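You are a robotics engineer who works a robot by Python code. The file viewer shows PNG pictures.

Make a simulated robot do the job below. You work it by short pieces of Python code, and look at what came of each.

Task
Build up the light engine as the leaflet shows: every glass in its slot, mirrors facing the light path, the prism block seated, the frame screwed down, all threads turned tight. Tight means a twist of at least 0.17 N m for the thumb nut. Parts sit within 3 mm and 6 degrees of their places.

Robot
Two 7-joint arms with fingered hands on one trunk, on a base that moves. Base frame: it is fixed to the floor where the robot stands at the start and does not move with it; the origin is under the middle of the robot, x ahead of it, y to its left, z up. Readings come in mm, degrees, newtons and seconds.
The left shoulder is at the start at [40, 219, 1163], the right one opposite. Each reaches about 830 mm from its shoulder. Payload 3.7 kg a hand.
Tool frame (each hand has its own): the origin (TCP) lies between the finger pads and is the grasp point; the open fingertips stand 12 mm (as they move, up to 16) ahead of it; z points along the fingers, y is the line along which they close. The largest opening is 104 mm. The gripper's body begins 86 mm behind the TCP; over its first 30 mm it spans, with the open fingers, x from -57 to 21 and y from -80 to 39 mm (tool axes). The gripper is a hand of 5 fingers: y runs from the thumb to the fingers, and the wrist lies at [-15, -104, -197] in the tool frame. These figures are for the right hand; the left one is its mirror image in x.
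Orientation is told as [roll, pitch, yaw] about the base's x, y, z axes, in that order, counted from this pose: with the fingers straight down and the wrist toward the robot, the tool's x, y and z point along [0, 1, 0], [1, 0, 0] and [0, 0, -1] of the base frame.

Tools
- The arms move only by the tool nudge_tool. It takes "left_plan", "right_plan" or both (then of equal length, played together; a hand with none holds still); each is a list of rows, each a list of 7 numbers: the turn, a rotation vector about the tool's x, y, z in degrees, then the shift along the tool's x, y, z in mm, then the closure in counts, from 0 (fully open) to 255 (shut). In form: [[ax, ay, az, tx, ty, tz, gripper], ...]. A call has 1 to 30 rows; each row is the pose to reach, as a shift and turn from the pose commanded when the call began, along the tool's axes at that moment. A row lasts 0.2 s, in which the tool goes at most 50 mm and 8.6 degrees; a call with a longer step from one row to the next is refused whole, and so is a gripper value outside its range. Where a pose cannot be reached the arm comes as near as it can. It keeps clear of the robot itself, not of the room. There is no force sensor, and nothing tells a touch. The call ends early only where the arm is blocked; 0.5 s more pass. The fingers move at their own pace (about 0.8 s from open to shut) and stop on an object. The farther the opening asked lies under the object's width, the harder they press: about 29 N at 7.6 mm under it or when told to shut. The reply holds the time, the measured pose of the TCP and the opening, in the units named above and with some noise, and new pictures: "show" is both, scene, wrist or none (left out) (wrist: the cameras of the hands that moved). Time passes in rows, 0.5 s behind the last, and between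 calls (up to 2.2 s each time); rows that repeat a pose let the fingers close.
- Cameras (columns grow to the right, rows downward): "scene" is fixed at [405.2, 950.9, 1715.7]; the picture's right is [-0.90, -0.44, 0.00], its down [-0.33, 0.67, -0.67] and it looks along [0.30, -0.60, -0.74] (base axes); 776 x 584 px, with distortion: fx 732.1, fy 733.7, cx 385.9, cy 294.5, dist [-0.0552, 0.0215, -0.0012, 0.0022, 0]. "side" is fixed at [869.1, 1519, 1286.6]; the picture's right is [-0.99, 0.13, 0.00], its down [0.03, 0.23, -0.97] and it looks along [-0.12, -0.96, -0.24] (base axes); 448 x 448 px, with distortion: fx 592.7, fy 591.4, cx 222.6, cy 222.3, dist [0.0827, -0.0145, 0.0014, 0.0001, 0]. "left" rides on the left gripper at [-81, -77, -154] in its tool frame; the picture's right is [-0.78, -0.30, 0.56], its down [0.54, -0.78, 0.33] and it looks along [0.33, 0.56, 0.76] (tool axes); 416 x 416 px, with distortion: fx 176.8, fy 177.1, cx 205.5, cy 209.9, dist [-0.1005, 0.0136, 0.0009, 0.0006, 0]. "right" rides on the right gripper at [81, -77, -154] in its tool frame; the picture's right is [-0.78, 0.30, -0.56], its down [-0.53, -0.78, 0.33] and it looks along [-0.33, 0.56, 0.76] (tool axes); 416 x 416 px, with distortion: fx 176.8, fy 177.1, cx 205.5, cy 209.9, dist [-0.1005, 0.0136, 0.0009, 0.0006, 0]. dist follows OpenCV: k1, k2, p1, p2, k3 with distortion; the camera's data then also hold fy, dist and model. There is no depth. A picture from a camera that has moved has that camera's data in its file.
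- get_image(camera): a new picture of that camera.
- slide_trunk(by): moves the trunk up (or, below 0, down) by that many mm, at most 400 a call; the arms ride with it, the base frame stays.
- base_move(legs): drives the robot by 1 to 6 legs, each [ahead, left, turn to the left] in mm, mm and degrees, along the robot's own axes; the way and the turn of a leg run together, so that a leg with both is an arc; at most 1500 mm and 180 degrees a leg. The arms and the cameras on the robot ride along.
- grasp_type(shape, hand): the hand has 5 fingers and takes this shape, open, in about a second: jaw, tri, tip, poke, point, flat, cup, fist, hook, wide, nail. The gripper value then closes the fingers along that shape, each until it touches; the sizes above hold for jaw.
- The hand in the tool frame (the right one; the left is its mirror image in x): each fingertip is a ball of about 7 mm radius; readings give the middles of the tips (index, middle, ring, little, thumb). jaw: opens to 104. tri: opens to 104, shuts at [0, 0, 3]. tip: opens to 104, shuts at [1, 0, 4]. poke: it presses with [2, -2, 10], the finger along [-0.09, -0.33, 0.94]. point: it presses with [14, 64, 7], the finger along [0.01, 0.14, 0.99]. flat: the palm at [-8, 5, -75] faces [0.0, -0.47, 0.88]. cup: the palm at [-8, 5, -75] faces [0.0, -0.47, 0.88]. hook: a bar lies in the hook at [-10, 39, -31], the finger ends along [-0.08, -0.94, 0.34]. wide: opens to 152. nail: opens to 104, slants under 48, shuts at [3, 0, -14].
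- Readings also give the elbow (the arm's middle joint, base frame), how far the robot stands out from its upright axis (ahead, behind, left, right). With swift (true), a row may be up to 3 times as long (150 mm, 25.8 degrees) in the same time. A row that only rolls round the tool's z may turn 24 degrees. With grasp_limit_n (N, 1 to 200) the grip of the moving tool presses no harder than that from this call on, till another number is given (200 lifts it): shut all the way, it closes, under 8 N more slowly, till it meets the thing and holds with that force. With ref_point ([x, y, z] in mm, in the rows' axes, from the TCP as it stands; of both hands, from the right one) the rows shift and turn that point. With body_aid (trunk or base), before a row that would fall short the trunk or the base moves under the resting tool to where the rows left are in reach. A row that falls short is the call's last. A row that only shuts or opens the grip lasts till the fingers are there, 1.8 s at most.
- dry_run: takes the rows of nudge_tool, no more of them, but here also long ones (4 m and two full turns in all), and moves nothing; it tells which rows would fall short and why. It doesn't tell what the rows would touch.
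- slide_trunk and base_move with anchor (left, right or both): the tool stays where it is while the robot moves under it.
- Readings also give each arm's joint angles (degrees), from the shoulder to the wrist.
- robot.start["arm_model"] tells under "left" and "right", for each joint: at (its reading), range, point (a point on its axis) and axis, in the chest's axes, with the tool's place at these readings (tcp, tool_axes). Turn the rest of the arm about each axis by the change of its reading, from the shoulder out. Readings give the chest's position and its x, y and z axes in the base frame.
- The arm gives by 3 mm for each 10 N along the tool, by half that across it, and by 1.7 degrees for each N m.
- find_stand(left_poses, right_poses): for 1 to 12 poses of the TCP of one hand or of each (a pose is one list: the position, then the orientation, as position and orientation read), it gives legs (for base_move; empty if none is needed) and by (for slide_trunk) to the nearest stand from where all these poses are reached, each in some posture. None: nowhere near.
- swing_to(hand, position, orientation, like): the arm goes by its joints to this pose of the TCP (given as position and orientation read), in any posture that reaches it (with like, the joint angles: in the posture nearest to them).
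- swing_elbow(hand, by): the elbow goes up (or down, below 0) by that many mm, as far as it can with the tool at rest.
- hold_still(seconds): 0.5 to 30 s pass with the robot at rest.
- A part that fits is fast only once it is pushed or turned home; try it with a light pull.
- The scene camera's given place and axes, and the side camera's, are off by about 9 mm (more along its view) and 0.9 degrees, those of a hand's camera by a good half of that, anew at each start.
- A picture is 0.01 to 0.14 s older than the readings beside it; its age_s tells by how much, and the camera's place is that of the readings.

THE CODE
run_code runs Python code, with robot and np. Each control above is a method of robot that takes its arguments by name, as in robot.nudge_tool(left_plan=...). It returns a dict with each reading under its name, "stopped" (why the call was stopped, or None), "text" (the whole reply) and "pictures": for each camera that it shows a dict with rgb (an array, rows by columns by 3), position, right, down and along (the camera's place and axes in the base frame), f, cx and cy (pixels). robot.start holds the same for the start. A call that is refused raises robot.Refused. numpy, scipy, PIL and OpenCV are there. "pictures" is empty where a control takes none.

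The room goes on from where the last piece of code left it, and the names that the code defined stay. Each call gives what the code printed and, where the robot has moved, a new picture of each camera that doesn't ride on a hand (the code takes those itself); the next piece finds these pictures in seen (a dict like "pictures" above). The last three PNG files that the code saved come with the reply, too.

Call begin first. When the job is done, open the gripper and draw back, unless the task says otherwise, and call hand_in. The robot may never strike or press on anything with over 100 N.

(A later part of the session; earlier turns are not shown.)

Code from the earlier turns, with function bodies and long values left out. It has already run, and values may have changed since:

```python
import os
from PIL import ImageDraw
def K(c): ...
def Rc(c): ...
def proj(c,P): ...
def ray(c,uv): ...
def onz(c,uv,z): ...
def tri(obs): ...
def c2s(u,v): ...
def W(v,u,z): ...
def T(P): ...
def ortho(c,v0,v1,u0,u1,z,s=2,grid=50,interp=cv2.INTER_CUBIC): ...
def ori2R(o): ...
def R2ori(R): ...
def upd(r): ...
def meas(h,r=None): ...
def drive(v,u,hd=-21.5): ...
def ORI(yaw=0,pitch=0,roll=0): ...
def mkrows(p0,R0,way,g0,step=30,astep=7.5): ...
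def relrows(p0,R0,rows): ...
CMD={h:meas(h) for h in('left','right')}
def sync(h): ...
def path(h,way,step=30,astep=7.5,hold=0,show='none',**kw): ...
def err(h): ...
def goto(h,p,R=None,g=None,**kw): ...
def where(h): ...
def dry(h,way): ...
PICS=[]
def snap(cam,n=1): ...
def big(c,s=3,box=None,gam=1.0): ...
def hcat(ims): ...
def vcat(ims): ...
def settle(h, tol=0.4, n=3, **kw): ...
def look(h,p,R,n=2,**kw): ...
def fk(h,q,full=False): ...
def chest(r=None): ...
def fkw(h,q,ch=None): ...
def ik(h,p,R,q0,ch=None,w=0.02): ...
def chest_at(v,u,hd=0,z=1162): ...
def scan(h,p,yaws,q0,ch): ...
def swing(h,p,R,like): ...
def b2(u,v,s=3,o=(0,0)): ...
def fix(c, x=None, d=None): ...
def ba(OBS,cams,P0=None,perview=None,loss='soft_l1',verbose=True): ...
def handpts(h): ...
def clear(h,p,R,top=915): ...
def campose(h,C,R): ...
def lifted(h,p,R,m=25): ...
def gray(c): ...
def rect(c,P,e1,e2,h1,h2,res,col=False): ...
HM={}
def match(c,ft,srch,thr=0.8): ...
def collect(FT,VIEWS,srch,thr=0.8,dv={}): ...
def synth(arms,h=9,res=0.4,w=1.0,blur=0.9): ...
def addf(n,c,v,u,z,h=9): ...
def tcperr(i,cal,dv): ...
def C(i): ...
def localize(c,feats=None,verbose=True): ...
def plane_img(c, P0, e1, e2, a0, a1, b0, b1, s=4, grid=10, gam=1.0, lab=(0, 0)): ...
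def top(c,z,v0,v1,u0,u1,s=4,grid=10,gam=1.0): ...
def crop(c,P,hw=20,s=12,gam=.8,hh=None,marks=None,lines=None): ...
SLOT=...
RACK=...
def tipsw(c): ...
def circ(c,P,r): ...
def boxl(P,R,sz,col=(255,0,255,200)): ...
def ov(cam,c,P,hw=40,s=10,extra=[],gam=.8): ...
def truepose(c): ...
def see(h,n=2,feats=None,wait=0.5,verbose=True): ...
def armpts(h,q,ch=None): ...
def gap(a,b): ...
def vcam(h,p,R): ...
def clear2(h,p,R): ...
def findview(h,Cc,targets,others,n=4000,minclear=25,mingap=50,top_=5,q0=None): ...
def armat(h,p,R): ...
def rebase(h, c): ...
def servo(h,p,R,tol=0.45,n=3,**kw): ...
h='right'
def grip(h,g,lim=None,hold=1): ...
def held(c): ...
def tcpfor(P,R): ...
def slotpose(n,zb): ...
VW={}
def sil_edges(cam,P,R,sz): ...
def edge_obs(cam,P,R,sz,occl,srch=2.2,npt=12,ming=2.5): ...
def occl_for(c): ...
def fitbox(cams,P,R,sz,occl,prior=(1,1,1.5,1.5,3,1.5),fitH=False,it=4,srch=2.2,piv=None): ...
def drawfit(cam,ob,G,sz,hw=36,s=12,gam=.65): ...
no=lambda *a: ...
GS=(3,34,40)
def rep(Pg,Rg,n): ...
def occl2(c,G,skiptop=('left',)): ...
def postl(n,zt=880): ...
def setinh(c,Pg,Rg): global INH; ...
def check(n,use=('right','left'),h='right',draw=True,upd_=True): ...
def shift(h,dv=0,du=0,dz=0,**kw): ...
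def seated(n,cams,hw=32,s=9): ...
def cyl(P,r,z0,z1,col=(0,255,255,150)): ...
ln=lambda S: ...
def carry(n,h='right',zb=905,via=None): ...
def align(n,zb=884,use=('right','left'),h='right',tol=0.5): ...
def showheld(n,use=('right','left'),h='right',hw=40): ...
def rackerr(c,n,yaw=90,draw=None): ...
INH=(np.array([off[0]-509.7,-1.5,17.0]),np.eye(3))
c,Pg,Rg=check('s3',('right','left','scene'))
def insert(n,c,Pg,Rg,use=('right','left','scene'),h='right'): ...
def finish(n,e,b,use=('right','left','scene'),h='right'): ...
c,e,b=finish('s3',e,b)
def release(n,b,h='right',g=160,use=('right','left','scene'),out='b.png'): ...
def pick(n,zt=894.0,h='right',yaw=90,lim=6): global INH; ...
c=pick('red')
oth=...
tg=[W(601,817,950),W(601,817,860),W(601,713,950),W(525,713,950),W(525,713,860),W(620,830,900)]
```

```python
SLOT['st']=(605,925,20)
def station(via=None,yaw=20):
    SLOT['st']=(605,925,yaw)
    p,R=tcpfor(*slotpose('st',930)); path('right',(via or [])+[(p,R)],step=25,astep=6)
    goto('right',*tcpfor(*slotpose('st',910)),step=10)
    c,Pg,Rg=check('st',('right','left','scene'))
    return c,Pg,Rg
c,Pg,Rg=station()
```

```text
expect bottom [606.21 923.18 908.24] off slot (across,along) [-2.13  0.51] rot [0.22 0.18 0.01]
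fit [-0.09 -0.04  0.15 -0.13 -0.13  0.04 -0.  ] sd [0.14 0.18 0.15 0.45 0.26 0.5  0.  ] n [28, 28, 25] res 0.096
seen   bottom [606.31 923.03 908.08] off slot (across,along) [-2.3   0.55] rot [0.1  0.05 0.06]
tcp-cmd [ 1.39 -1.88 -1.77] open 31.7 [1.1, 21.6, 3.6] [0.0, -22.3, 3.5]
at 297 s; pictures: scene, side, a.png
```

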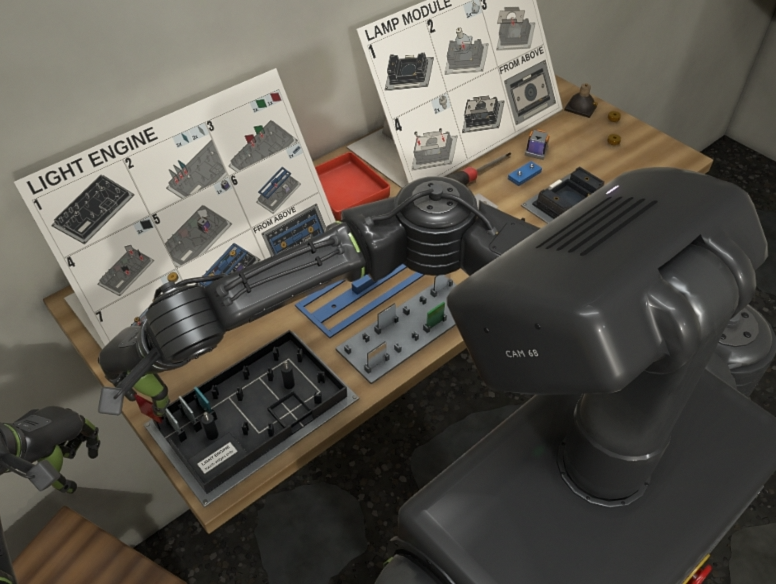

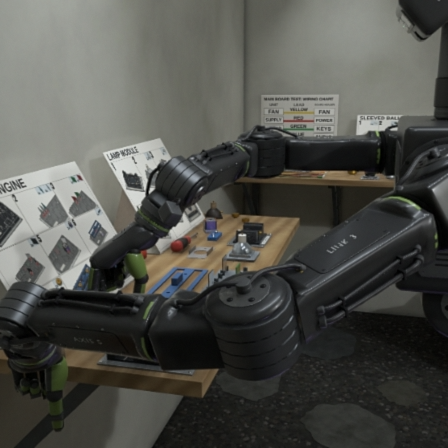

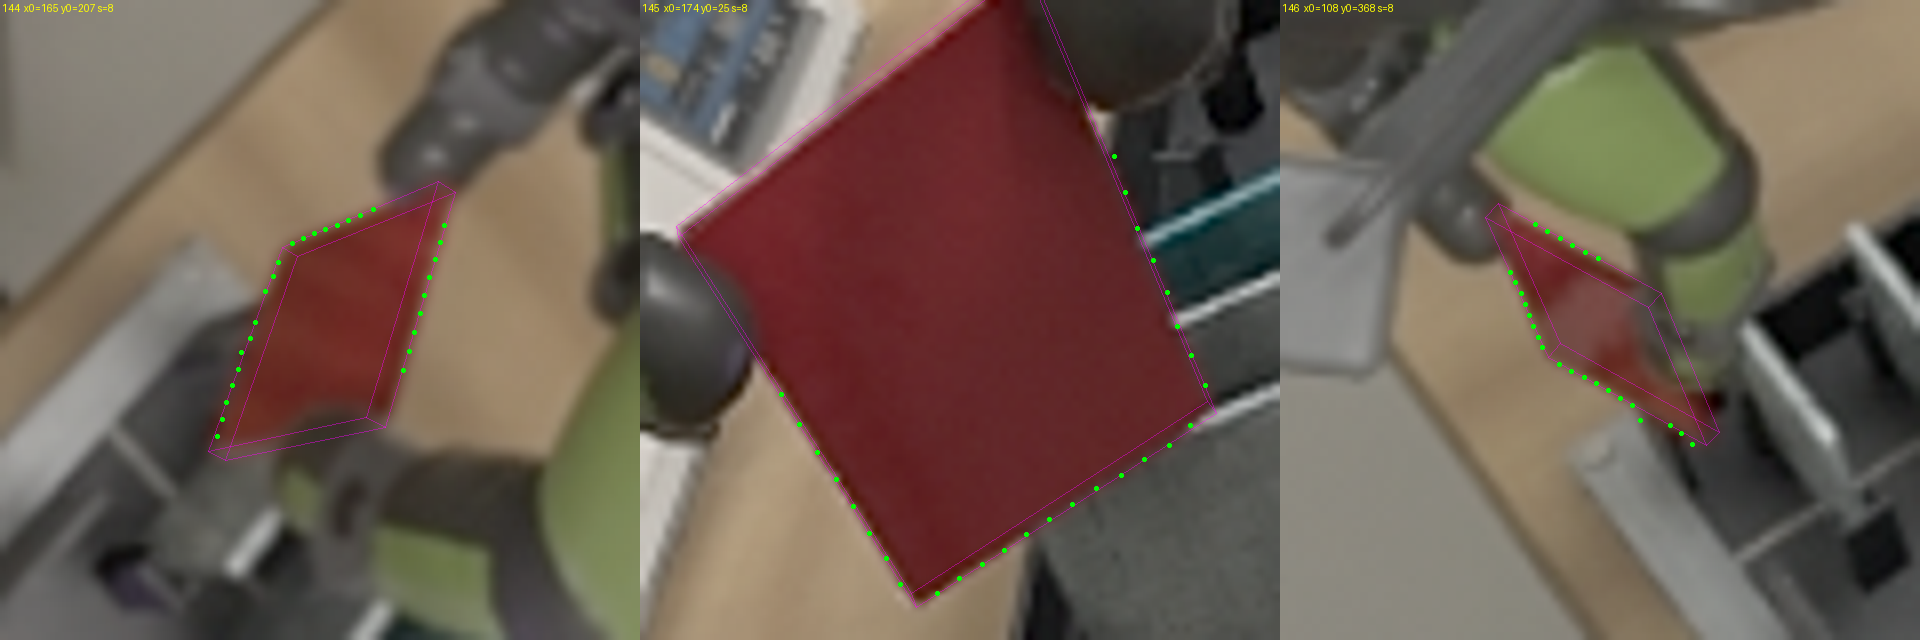

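```python
setinh(c,Pg,Rg); rebase(h,c)
def slotimg(i,n,z=879):
    v,u,y=SLOT[n]; R=ORI(y)
    im=plane_img(C(i),W(v,u,z),R[:,1],R[:,0],-26,26,-10,10,9,0,.55); d=ImageDraw.Draw(im,'RGBA')
    f=lambda a,b:((a+26)*9,(10-b)*9)
    d.line([f(-26,0),f(26,0)],fill=(255,0,255,110))
    for s in(-1,1): d.line([f(s*20,-5),f(s*20,5)],fill=(0,255,255,130))
    d.text((2,2),n,fill=(255,255,0)); return im
vcat([hcat([slotimg(i,n) for i in ids]) for n,ids in(('s3',(30,32,29,34)),('red',(30,10,41,21)),('green',(10,41,21,34)),('mA',(10,41,20,21)),('mB',(10,41,12,37)),('mC',(30,10,34,9)))]).save('a.png')
```

```text
INH [ 0.15 -0.87 17.18] [-0.09 -0.23 -0.05]
at 297 s; pictures: a.png
```

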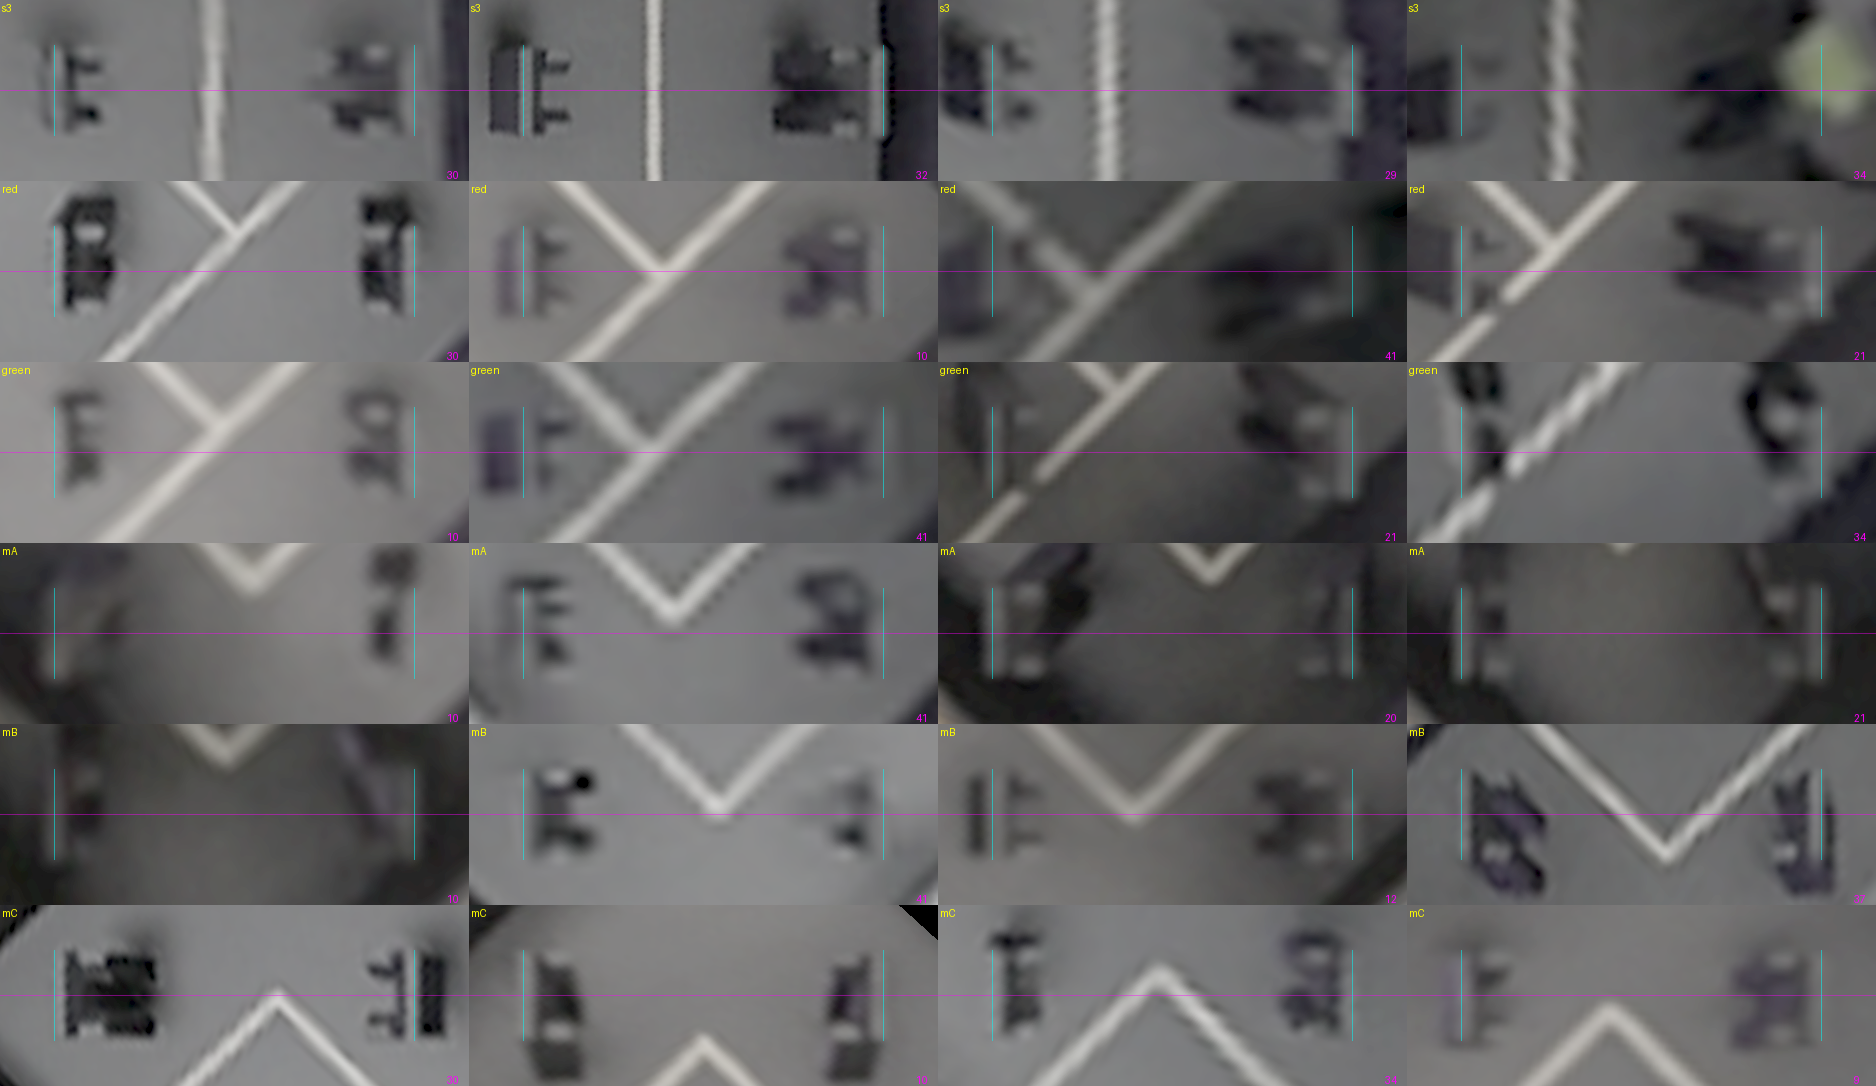

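```python
shift(h,0,0,20)
carry('red',zb=900)
c,Pg,Rg=check('red',('right','scene'))
c,e,b=insert('red',c,*held(c))
```

```text
expect bottom [600.92 816.16 900.16] off slot (across,along) [-0.51 -1.02] rot [ 0.15  0.06 -0.04]
fit [-0.56  0.42  0.44 -0.49 -0.17  0.72 -0.  ] sd [0.39 0.4  0.6  0.81 0.31 0.67 0.  ] n [32, 34] res 0.168
seen   bottom [601.89 816.2  899.72] off slot (across,along) [-1.17 -0.29] rot [-0.34 -0.11  0.68]
tcp-cmd [-0.26 -1.04  0.16] open 30.2 [0.5, 21.5, 3.2] [0.4, -22.1, 2.5]
INH [ 0.15 -0.87 17.18] [-0.09 -0.23 -0.05]
bottom [601.28 818.54 882.53] off slot (across,along) [0.91 0.92] rot [-0.3   0.15 -0.08]
open 30.2 [0.5, 21.5, 3.2] [0.4, -22.1, 2.5]
bottom [601.1  817.02 882.49] off slot (across,along) [-0.04 -0.28] rot [-0.28  0.14 -0.05]
open 30.2 [-0.8, 23.5, 4.3] [-0.8, -22.4, 3.3]
bottom [601.68 817.72 873.3 ] off slot (across,along) [0.05 0.63] rot [-0.25  0.13 -0.04]
open 31.5 [-0.8, 23.5, 4.3] [-0.8, -22.8, 3.3]
at 307 s; pictures: scene, side, b.png
```

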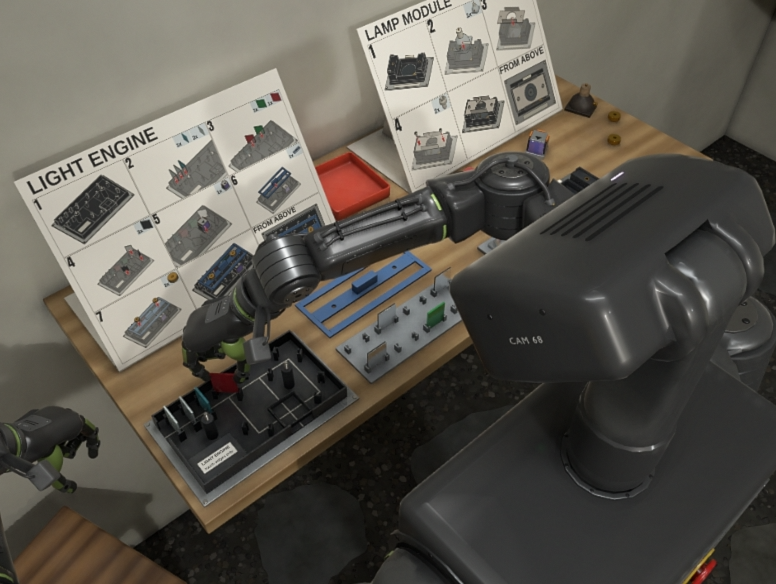

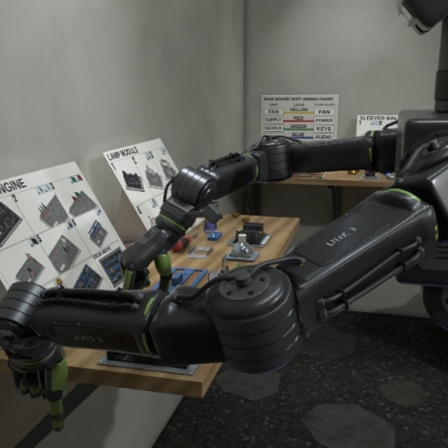

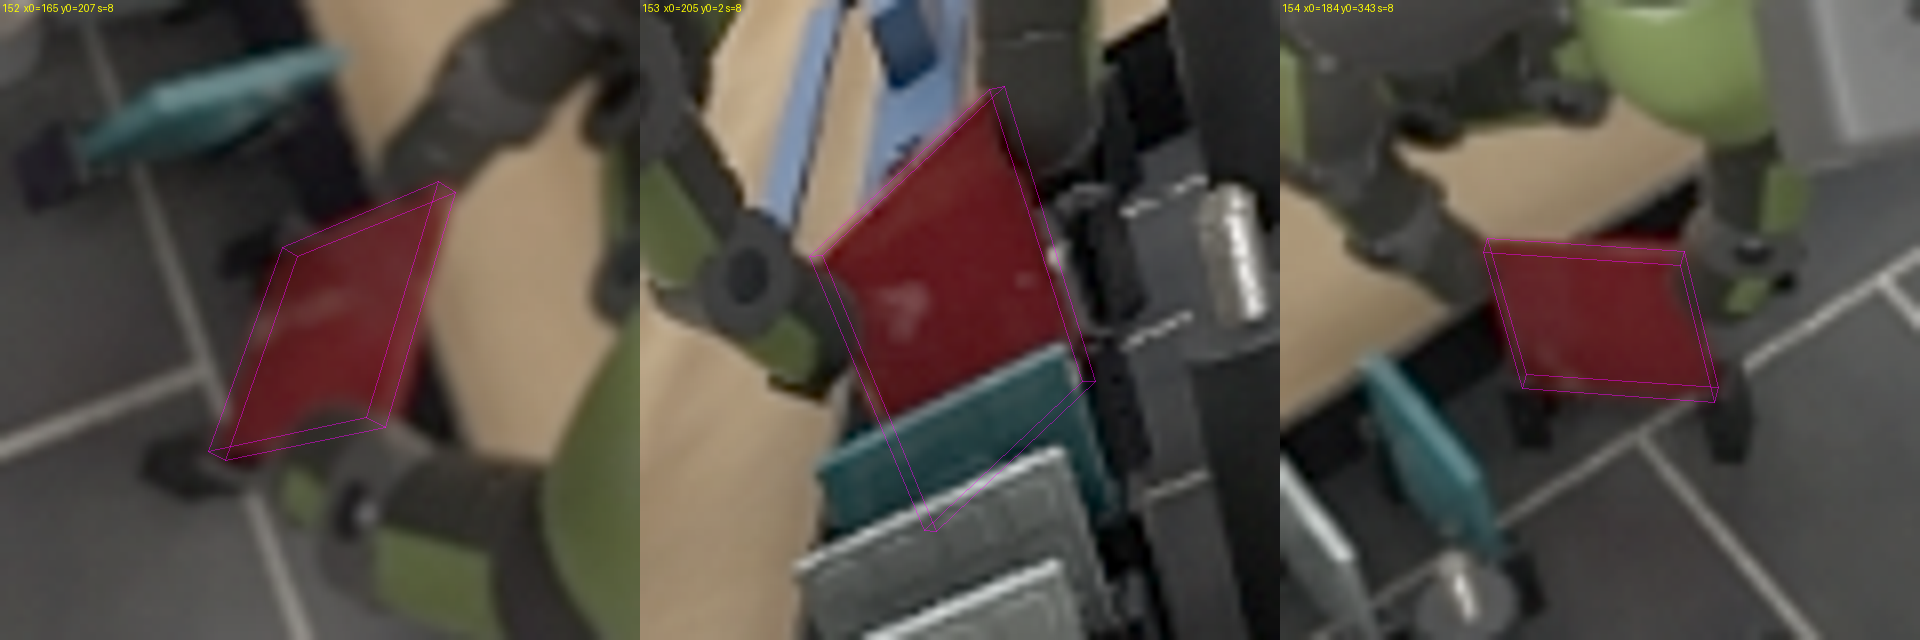

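```python
ids=[147,149,150,151,152]
print([(i,PICS[i]['cam']) for i in range(146,155)])
ims=[]
for i in (148,150,151,152):
    cc=C(i)
    if cc['cam']!='right': cc=C(i-1) 
    ims.append(crop(cc,held(cc)[0],26,9,.6,lines=boxl(*held(cc),GS,(0,255,255,110))))
vcat([hcat(ims),hcat([crop(C(152),held(C(152))[0],30,15,.5),crop(fix(PICS[154]),held(C(152))[0],30,15,.5)])]).save('a.png')
G=held(C(152))
(Pg,Rg,sg),ob=fitbox([C(152),C(153),fix(PICS[154])],*G,GS,lambda cam,X,uv:(cam['cam']=='left' and T(X)[2]<895) or occl_for(C(152))(cam,X,uv),prior=(3,3,3,5,5,8),srch=3.5,it=6)
rep(Pg,Rg,'red')
hcat([drawfit(cam,o,(Pg,Rg),sg,36,9) for cam,o in ob]).save('b.png')
```

```text
[(146, 'scene'), (147, 'right'), (148, 'right'), (149, 'scene'), (150, 'right'), (151, 'right'), (152, 'right'), (153, 'left'), (154, 'scene')]
fit [-1.55  0.86  1.37  0.63  0.84 -1.85  0.  ] sd [0.22 0.45 0.2  1.01 0.37 0.98 0.  ] n [30, 12, 34] res 0.124
bottom [602.75 817.32 871.94] off slot (across,along) [-0.99  1.1 ] rot [ 0.38  0.97 -1.9 ]
at 307 s; pictures: a.png, b.png
```

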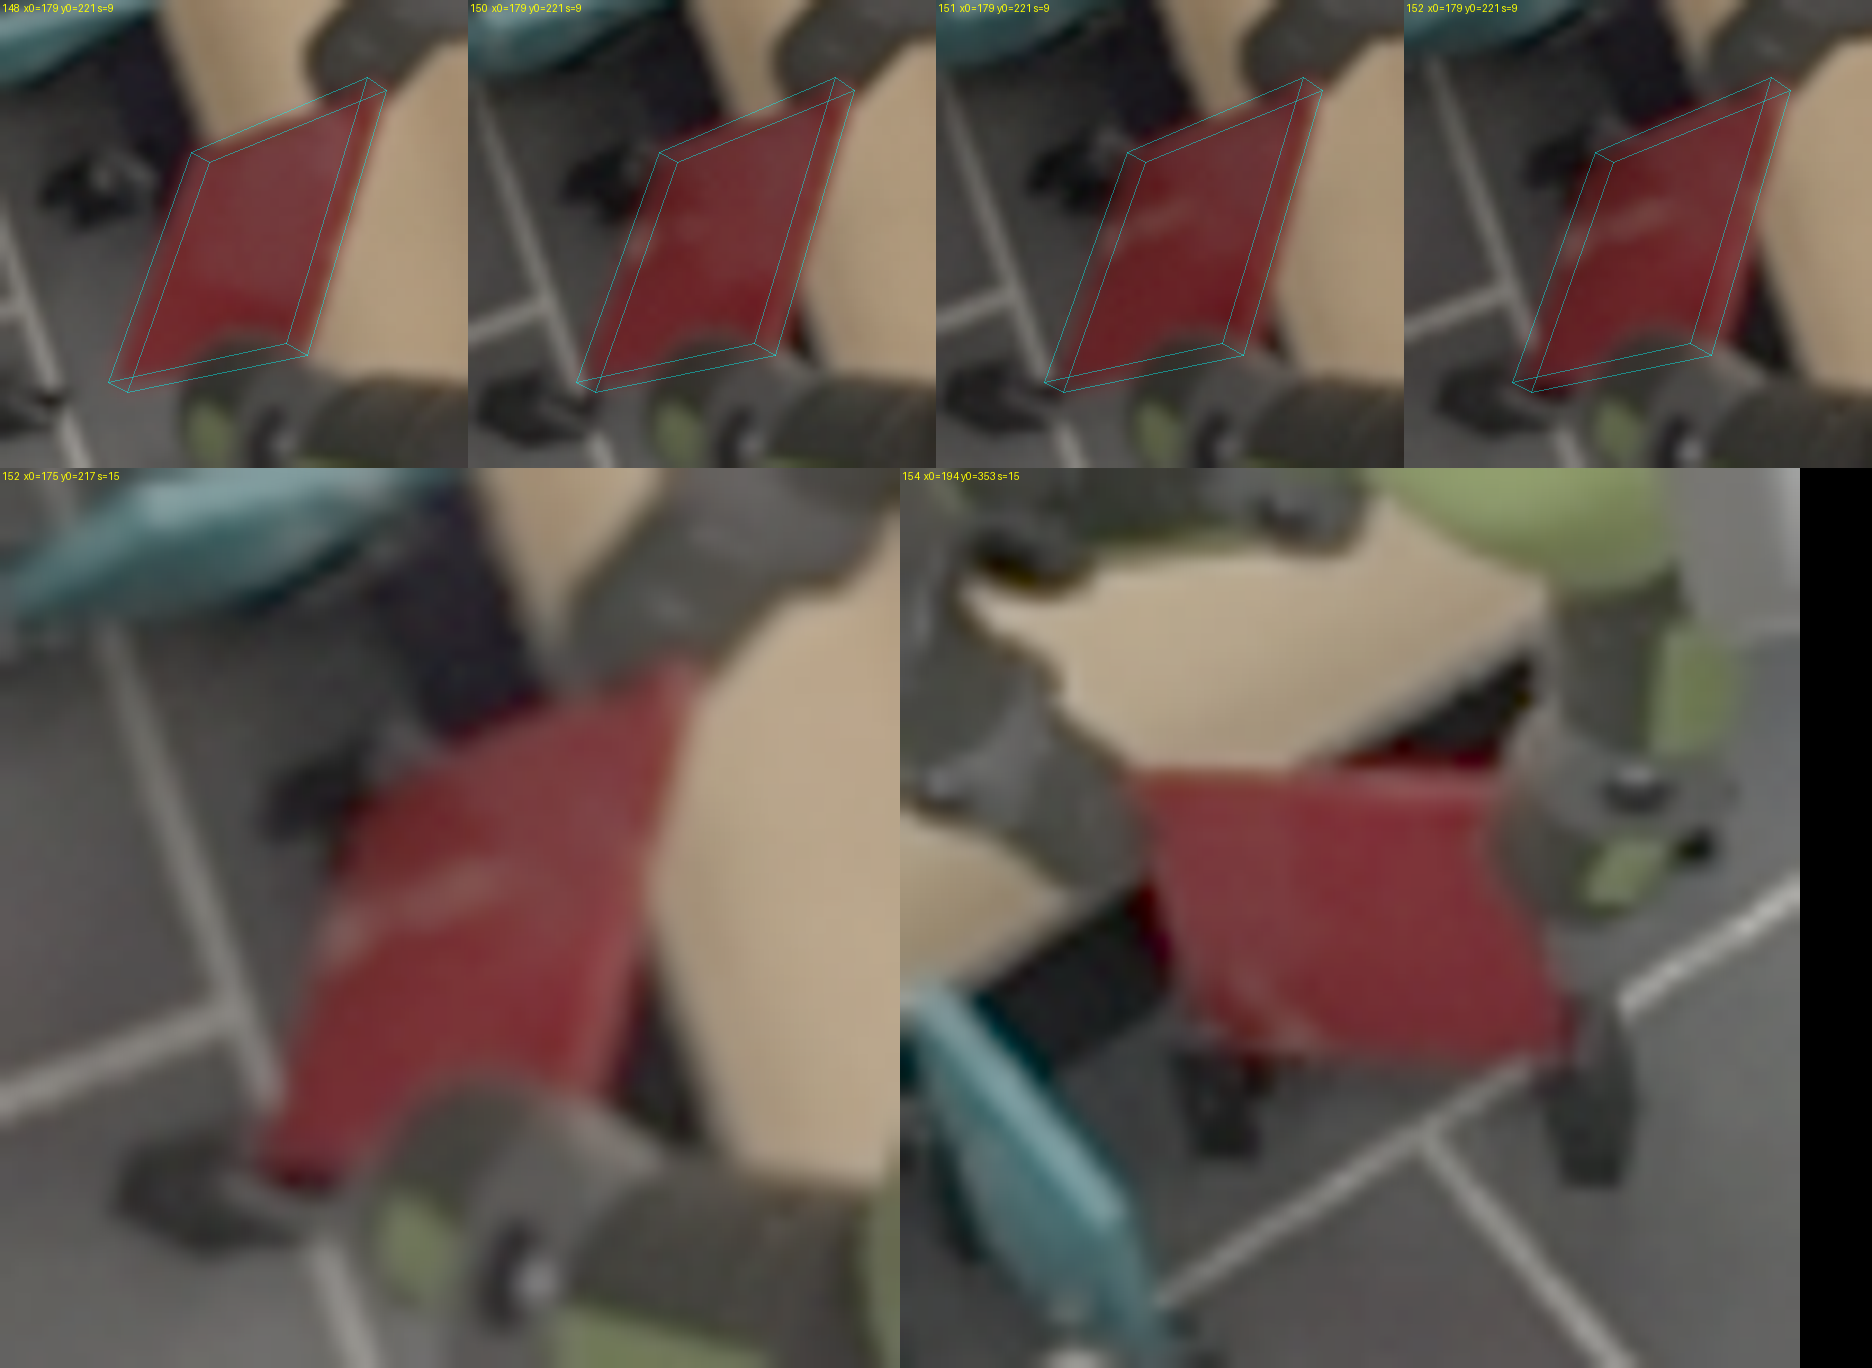

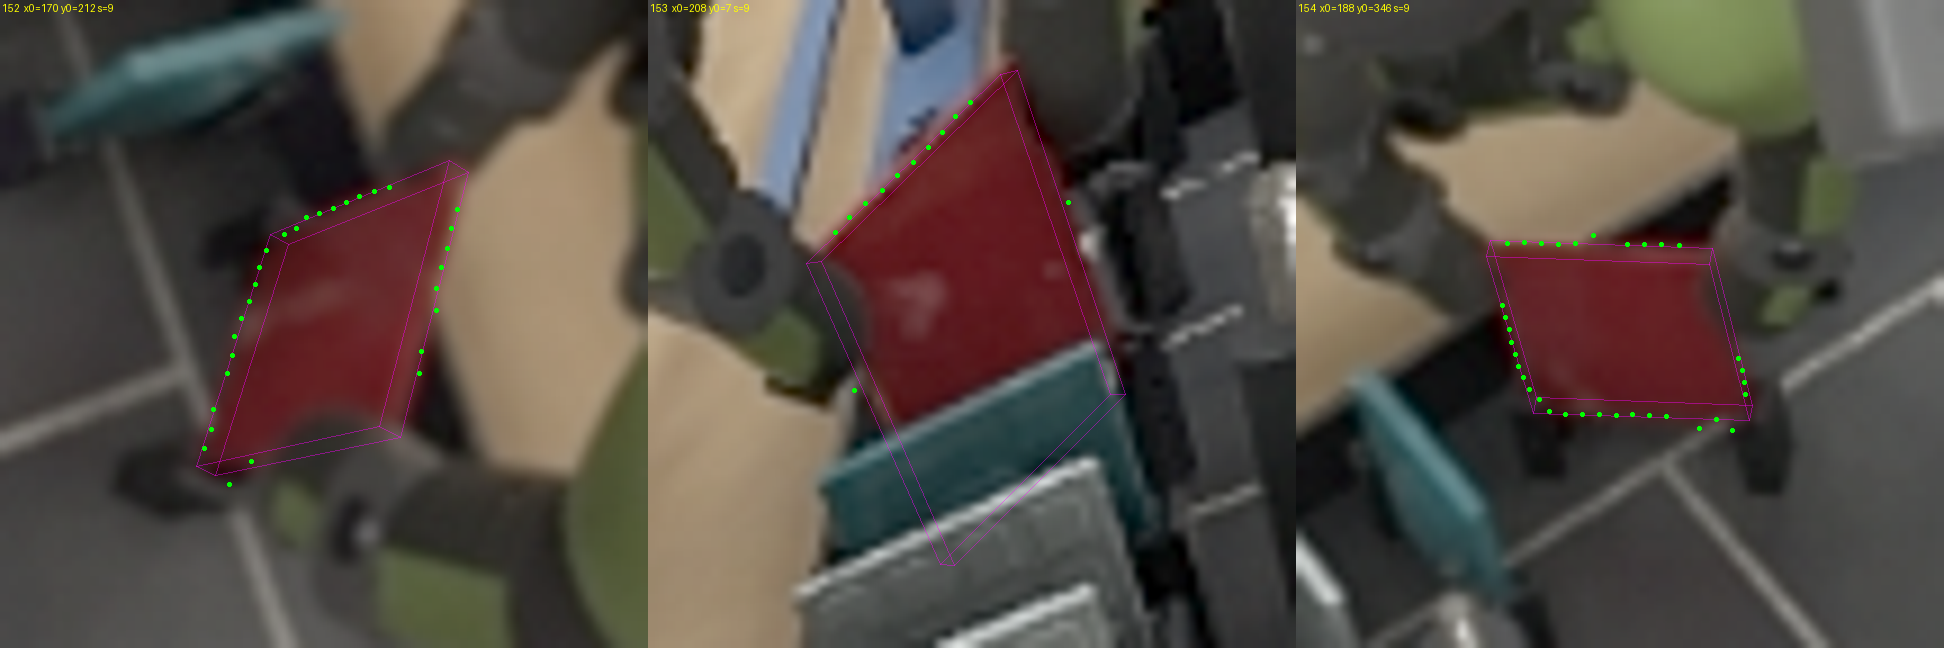

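```python
shift(h,-0.5,-0.2,-7,step=1.5)
c,e,b=showheld('red'); os.replace('a.png','b.png')
c,e,b=finish('red',e*0,b)
```

```text
bottom [601.18 817.76 866.42] off slot (across,along) [0.43 0.31] rot [-0.28  0.14 -0.04]
open 31.5 [-0.8, 23.5, 4.3] [-0.8, -22.8, 3.3]
bottom [601.2  816.57 858.76] off slot (across,along) [-0.43 -0.52] rot [-0.31  0.12 -0.03]
open 31.5 [-0.8, 23.5, 4.3] [-0.8, -22.8, 3.3]
at 310 s; pictures: scene, side, b.png, a.png
```

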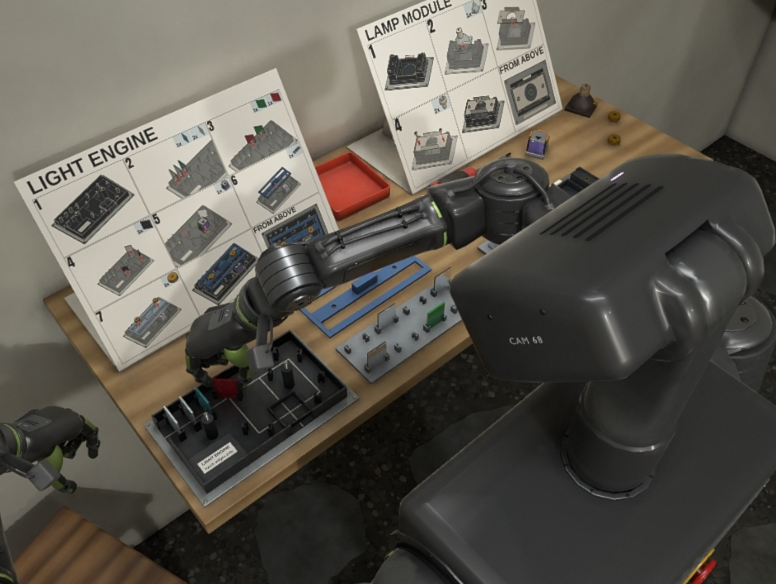

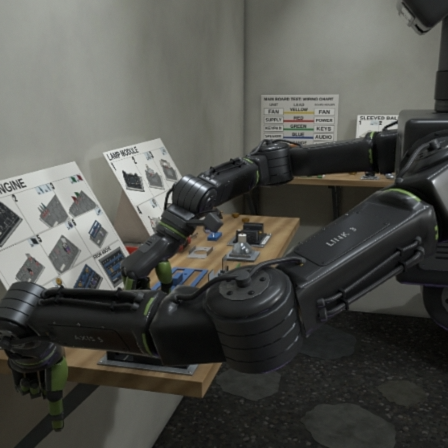

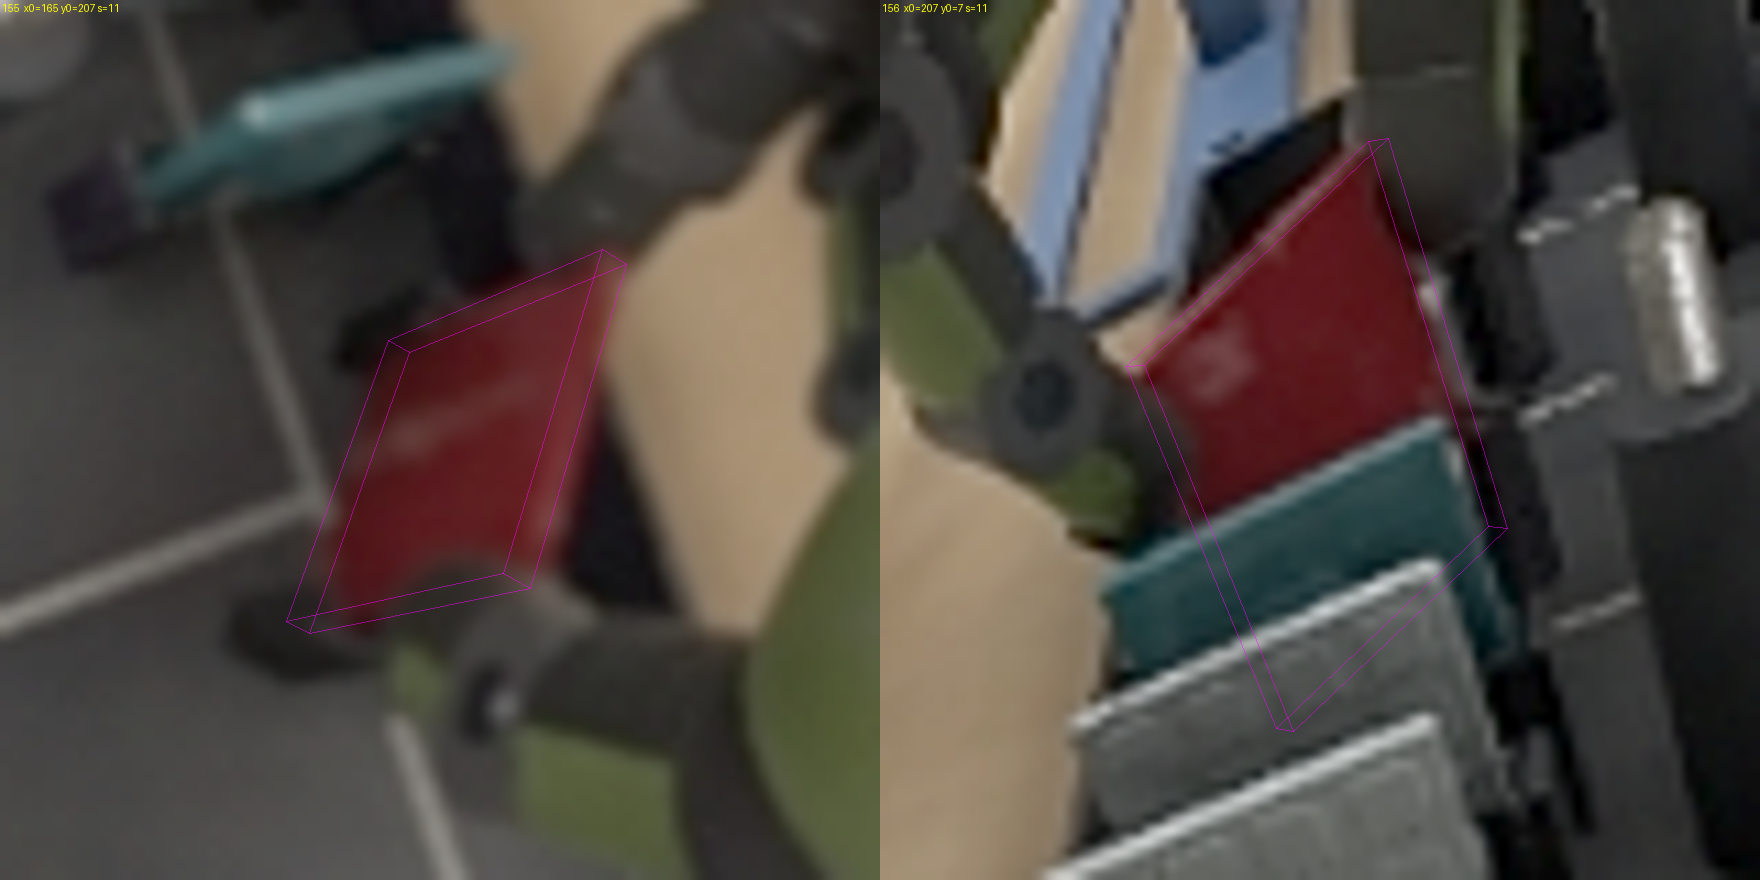

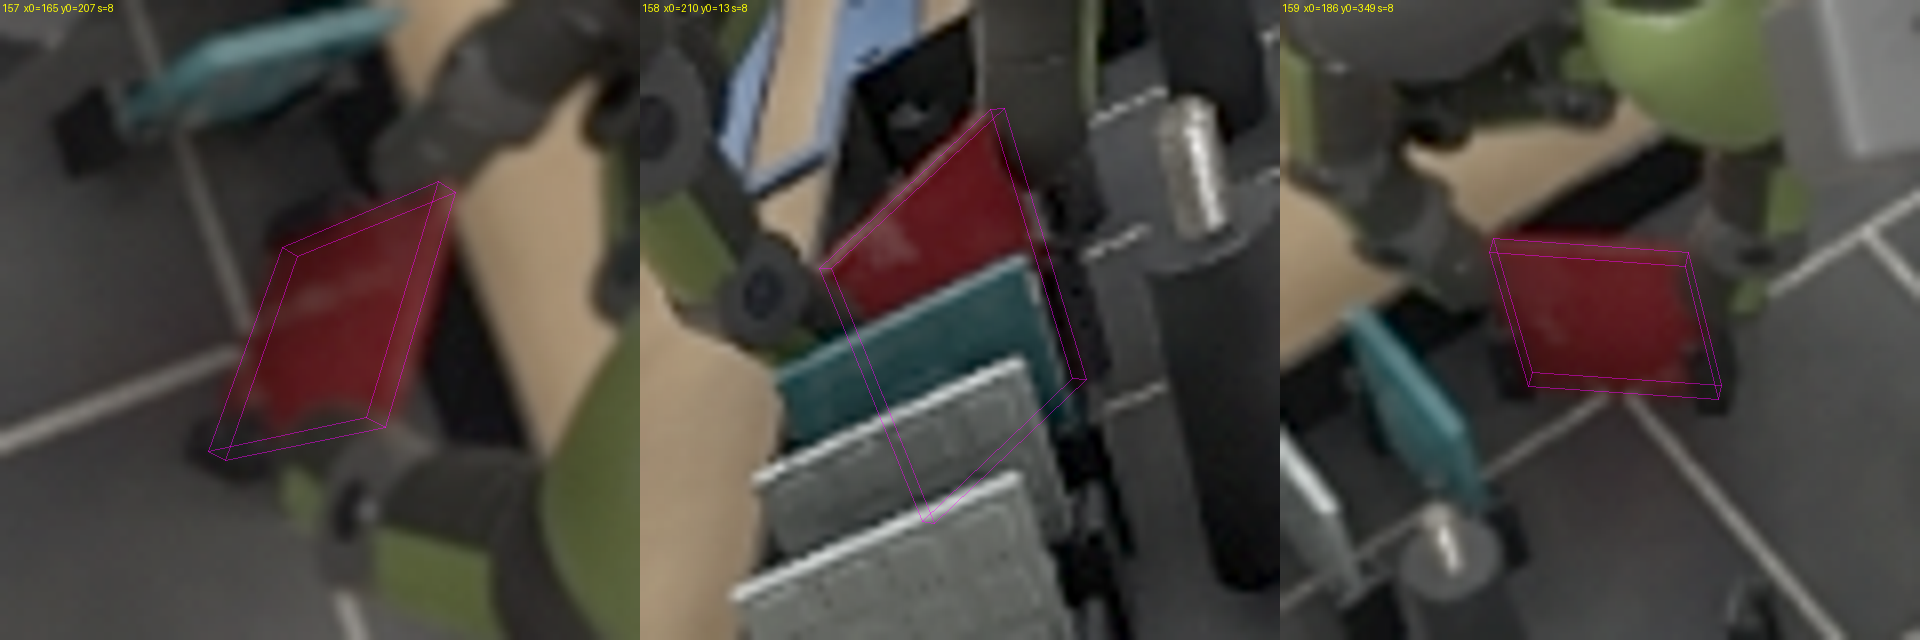

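```python
release('red',b)
c=pick('green')
```

```text
grip 160 39.0 [0.7, 26.5, 4.3] [0.2, -27.1, 1.8]
grip 156 38.2 [-0.2, 24.1, 3.6] [0.0, -24.7, 1.8]
pic 164 right true [510.14 505.23 910.22] minus cmd [0.44 0.03 0.22] [-0.06  0.28 -0.04] open 40.1
pic 165 right true [509.6  504.76 893.87] minus cmd [-0.1  -0.44 -0.13] [-0.02 -0.34 -0.04] open 40.1
fit [-0.59 -1.14  0.01  0.    0.   -0.02 -0.  ] sd [0.19 0.41 0.2  0.1  0.1  0.29 0.  ] n [16] res 0.08800000000000001
e [-0.1  -0.44 -0.13] glass seen at [ 0.59 -1.14 -0.01]
grip 255 28.9 [1.2, 18.4, 2.4] [0.5, -20.6, 1.8]
pic 166 right true [509.31 504.93 894.16] minus cmd [-0.39 -0.27  0.16] [-0.01 -0.35 -0.03] open 28.6
INH [-0.28 -1.03 17.16]
pic 167 right true [508.44 503.65 963.92] minus cmd [-1.26 -1.55 -0.08] [-0.01 -0.29 -0.06] open 0.1
at 330 s; pictures: scene, side, b.png, c.png, a.png
```

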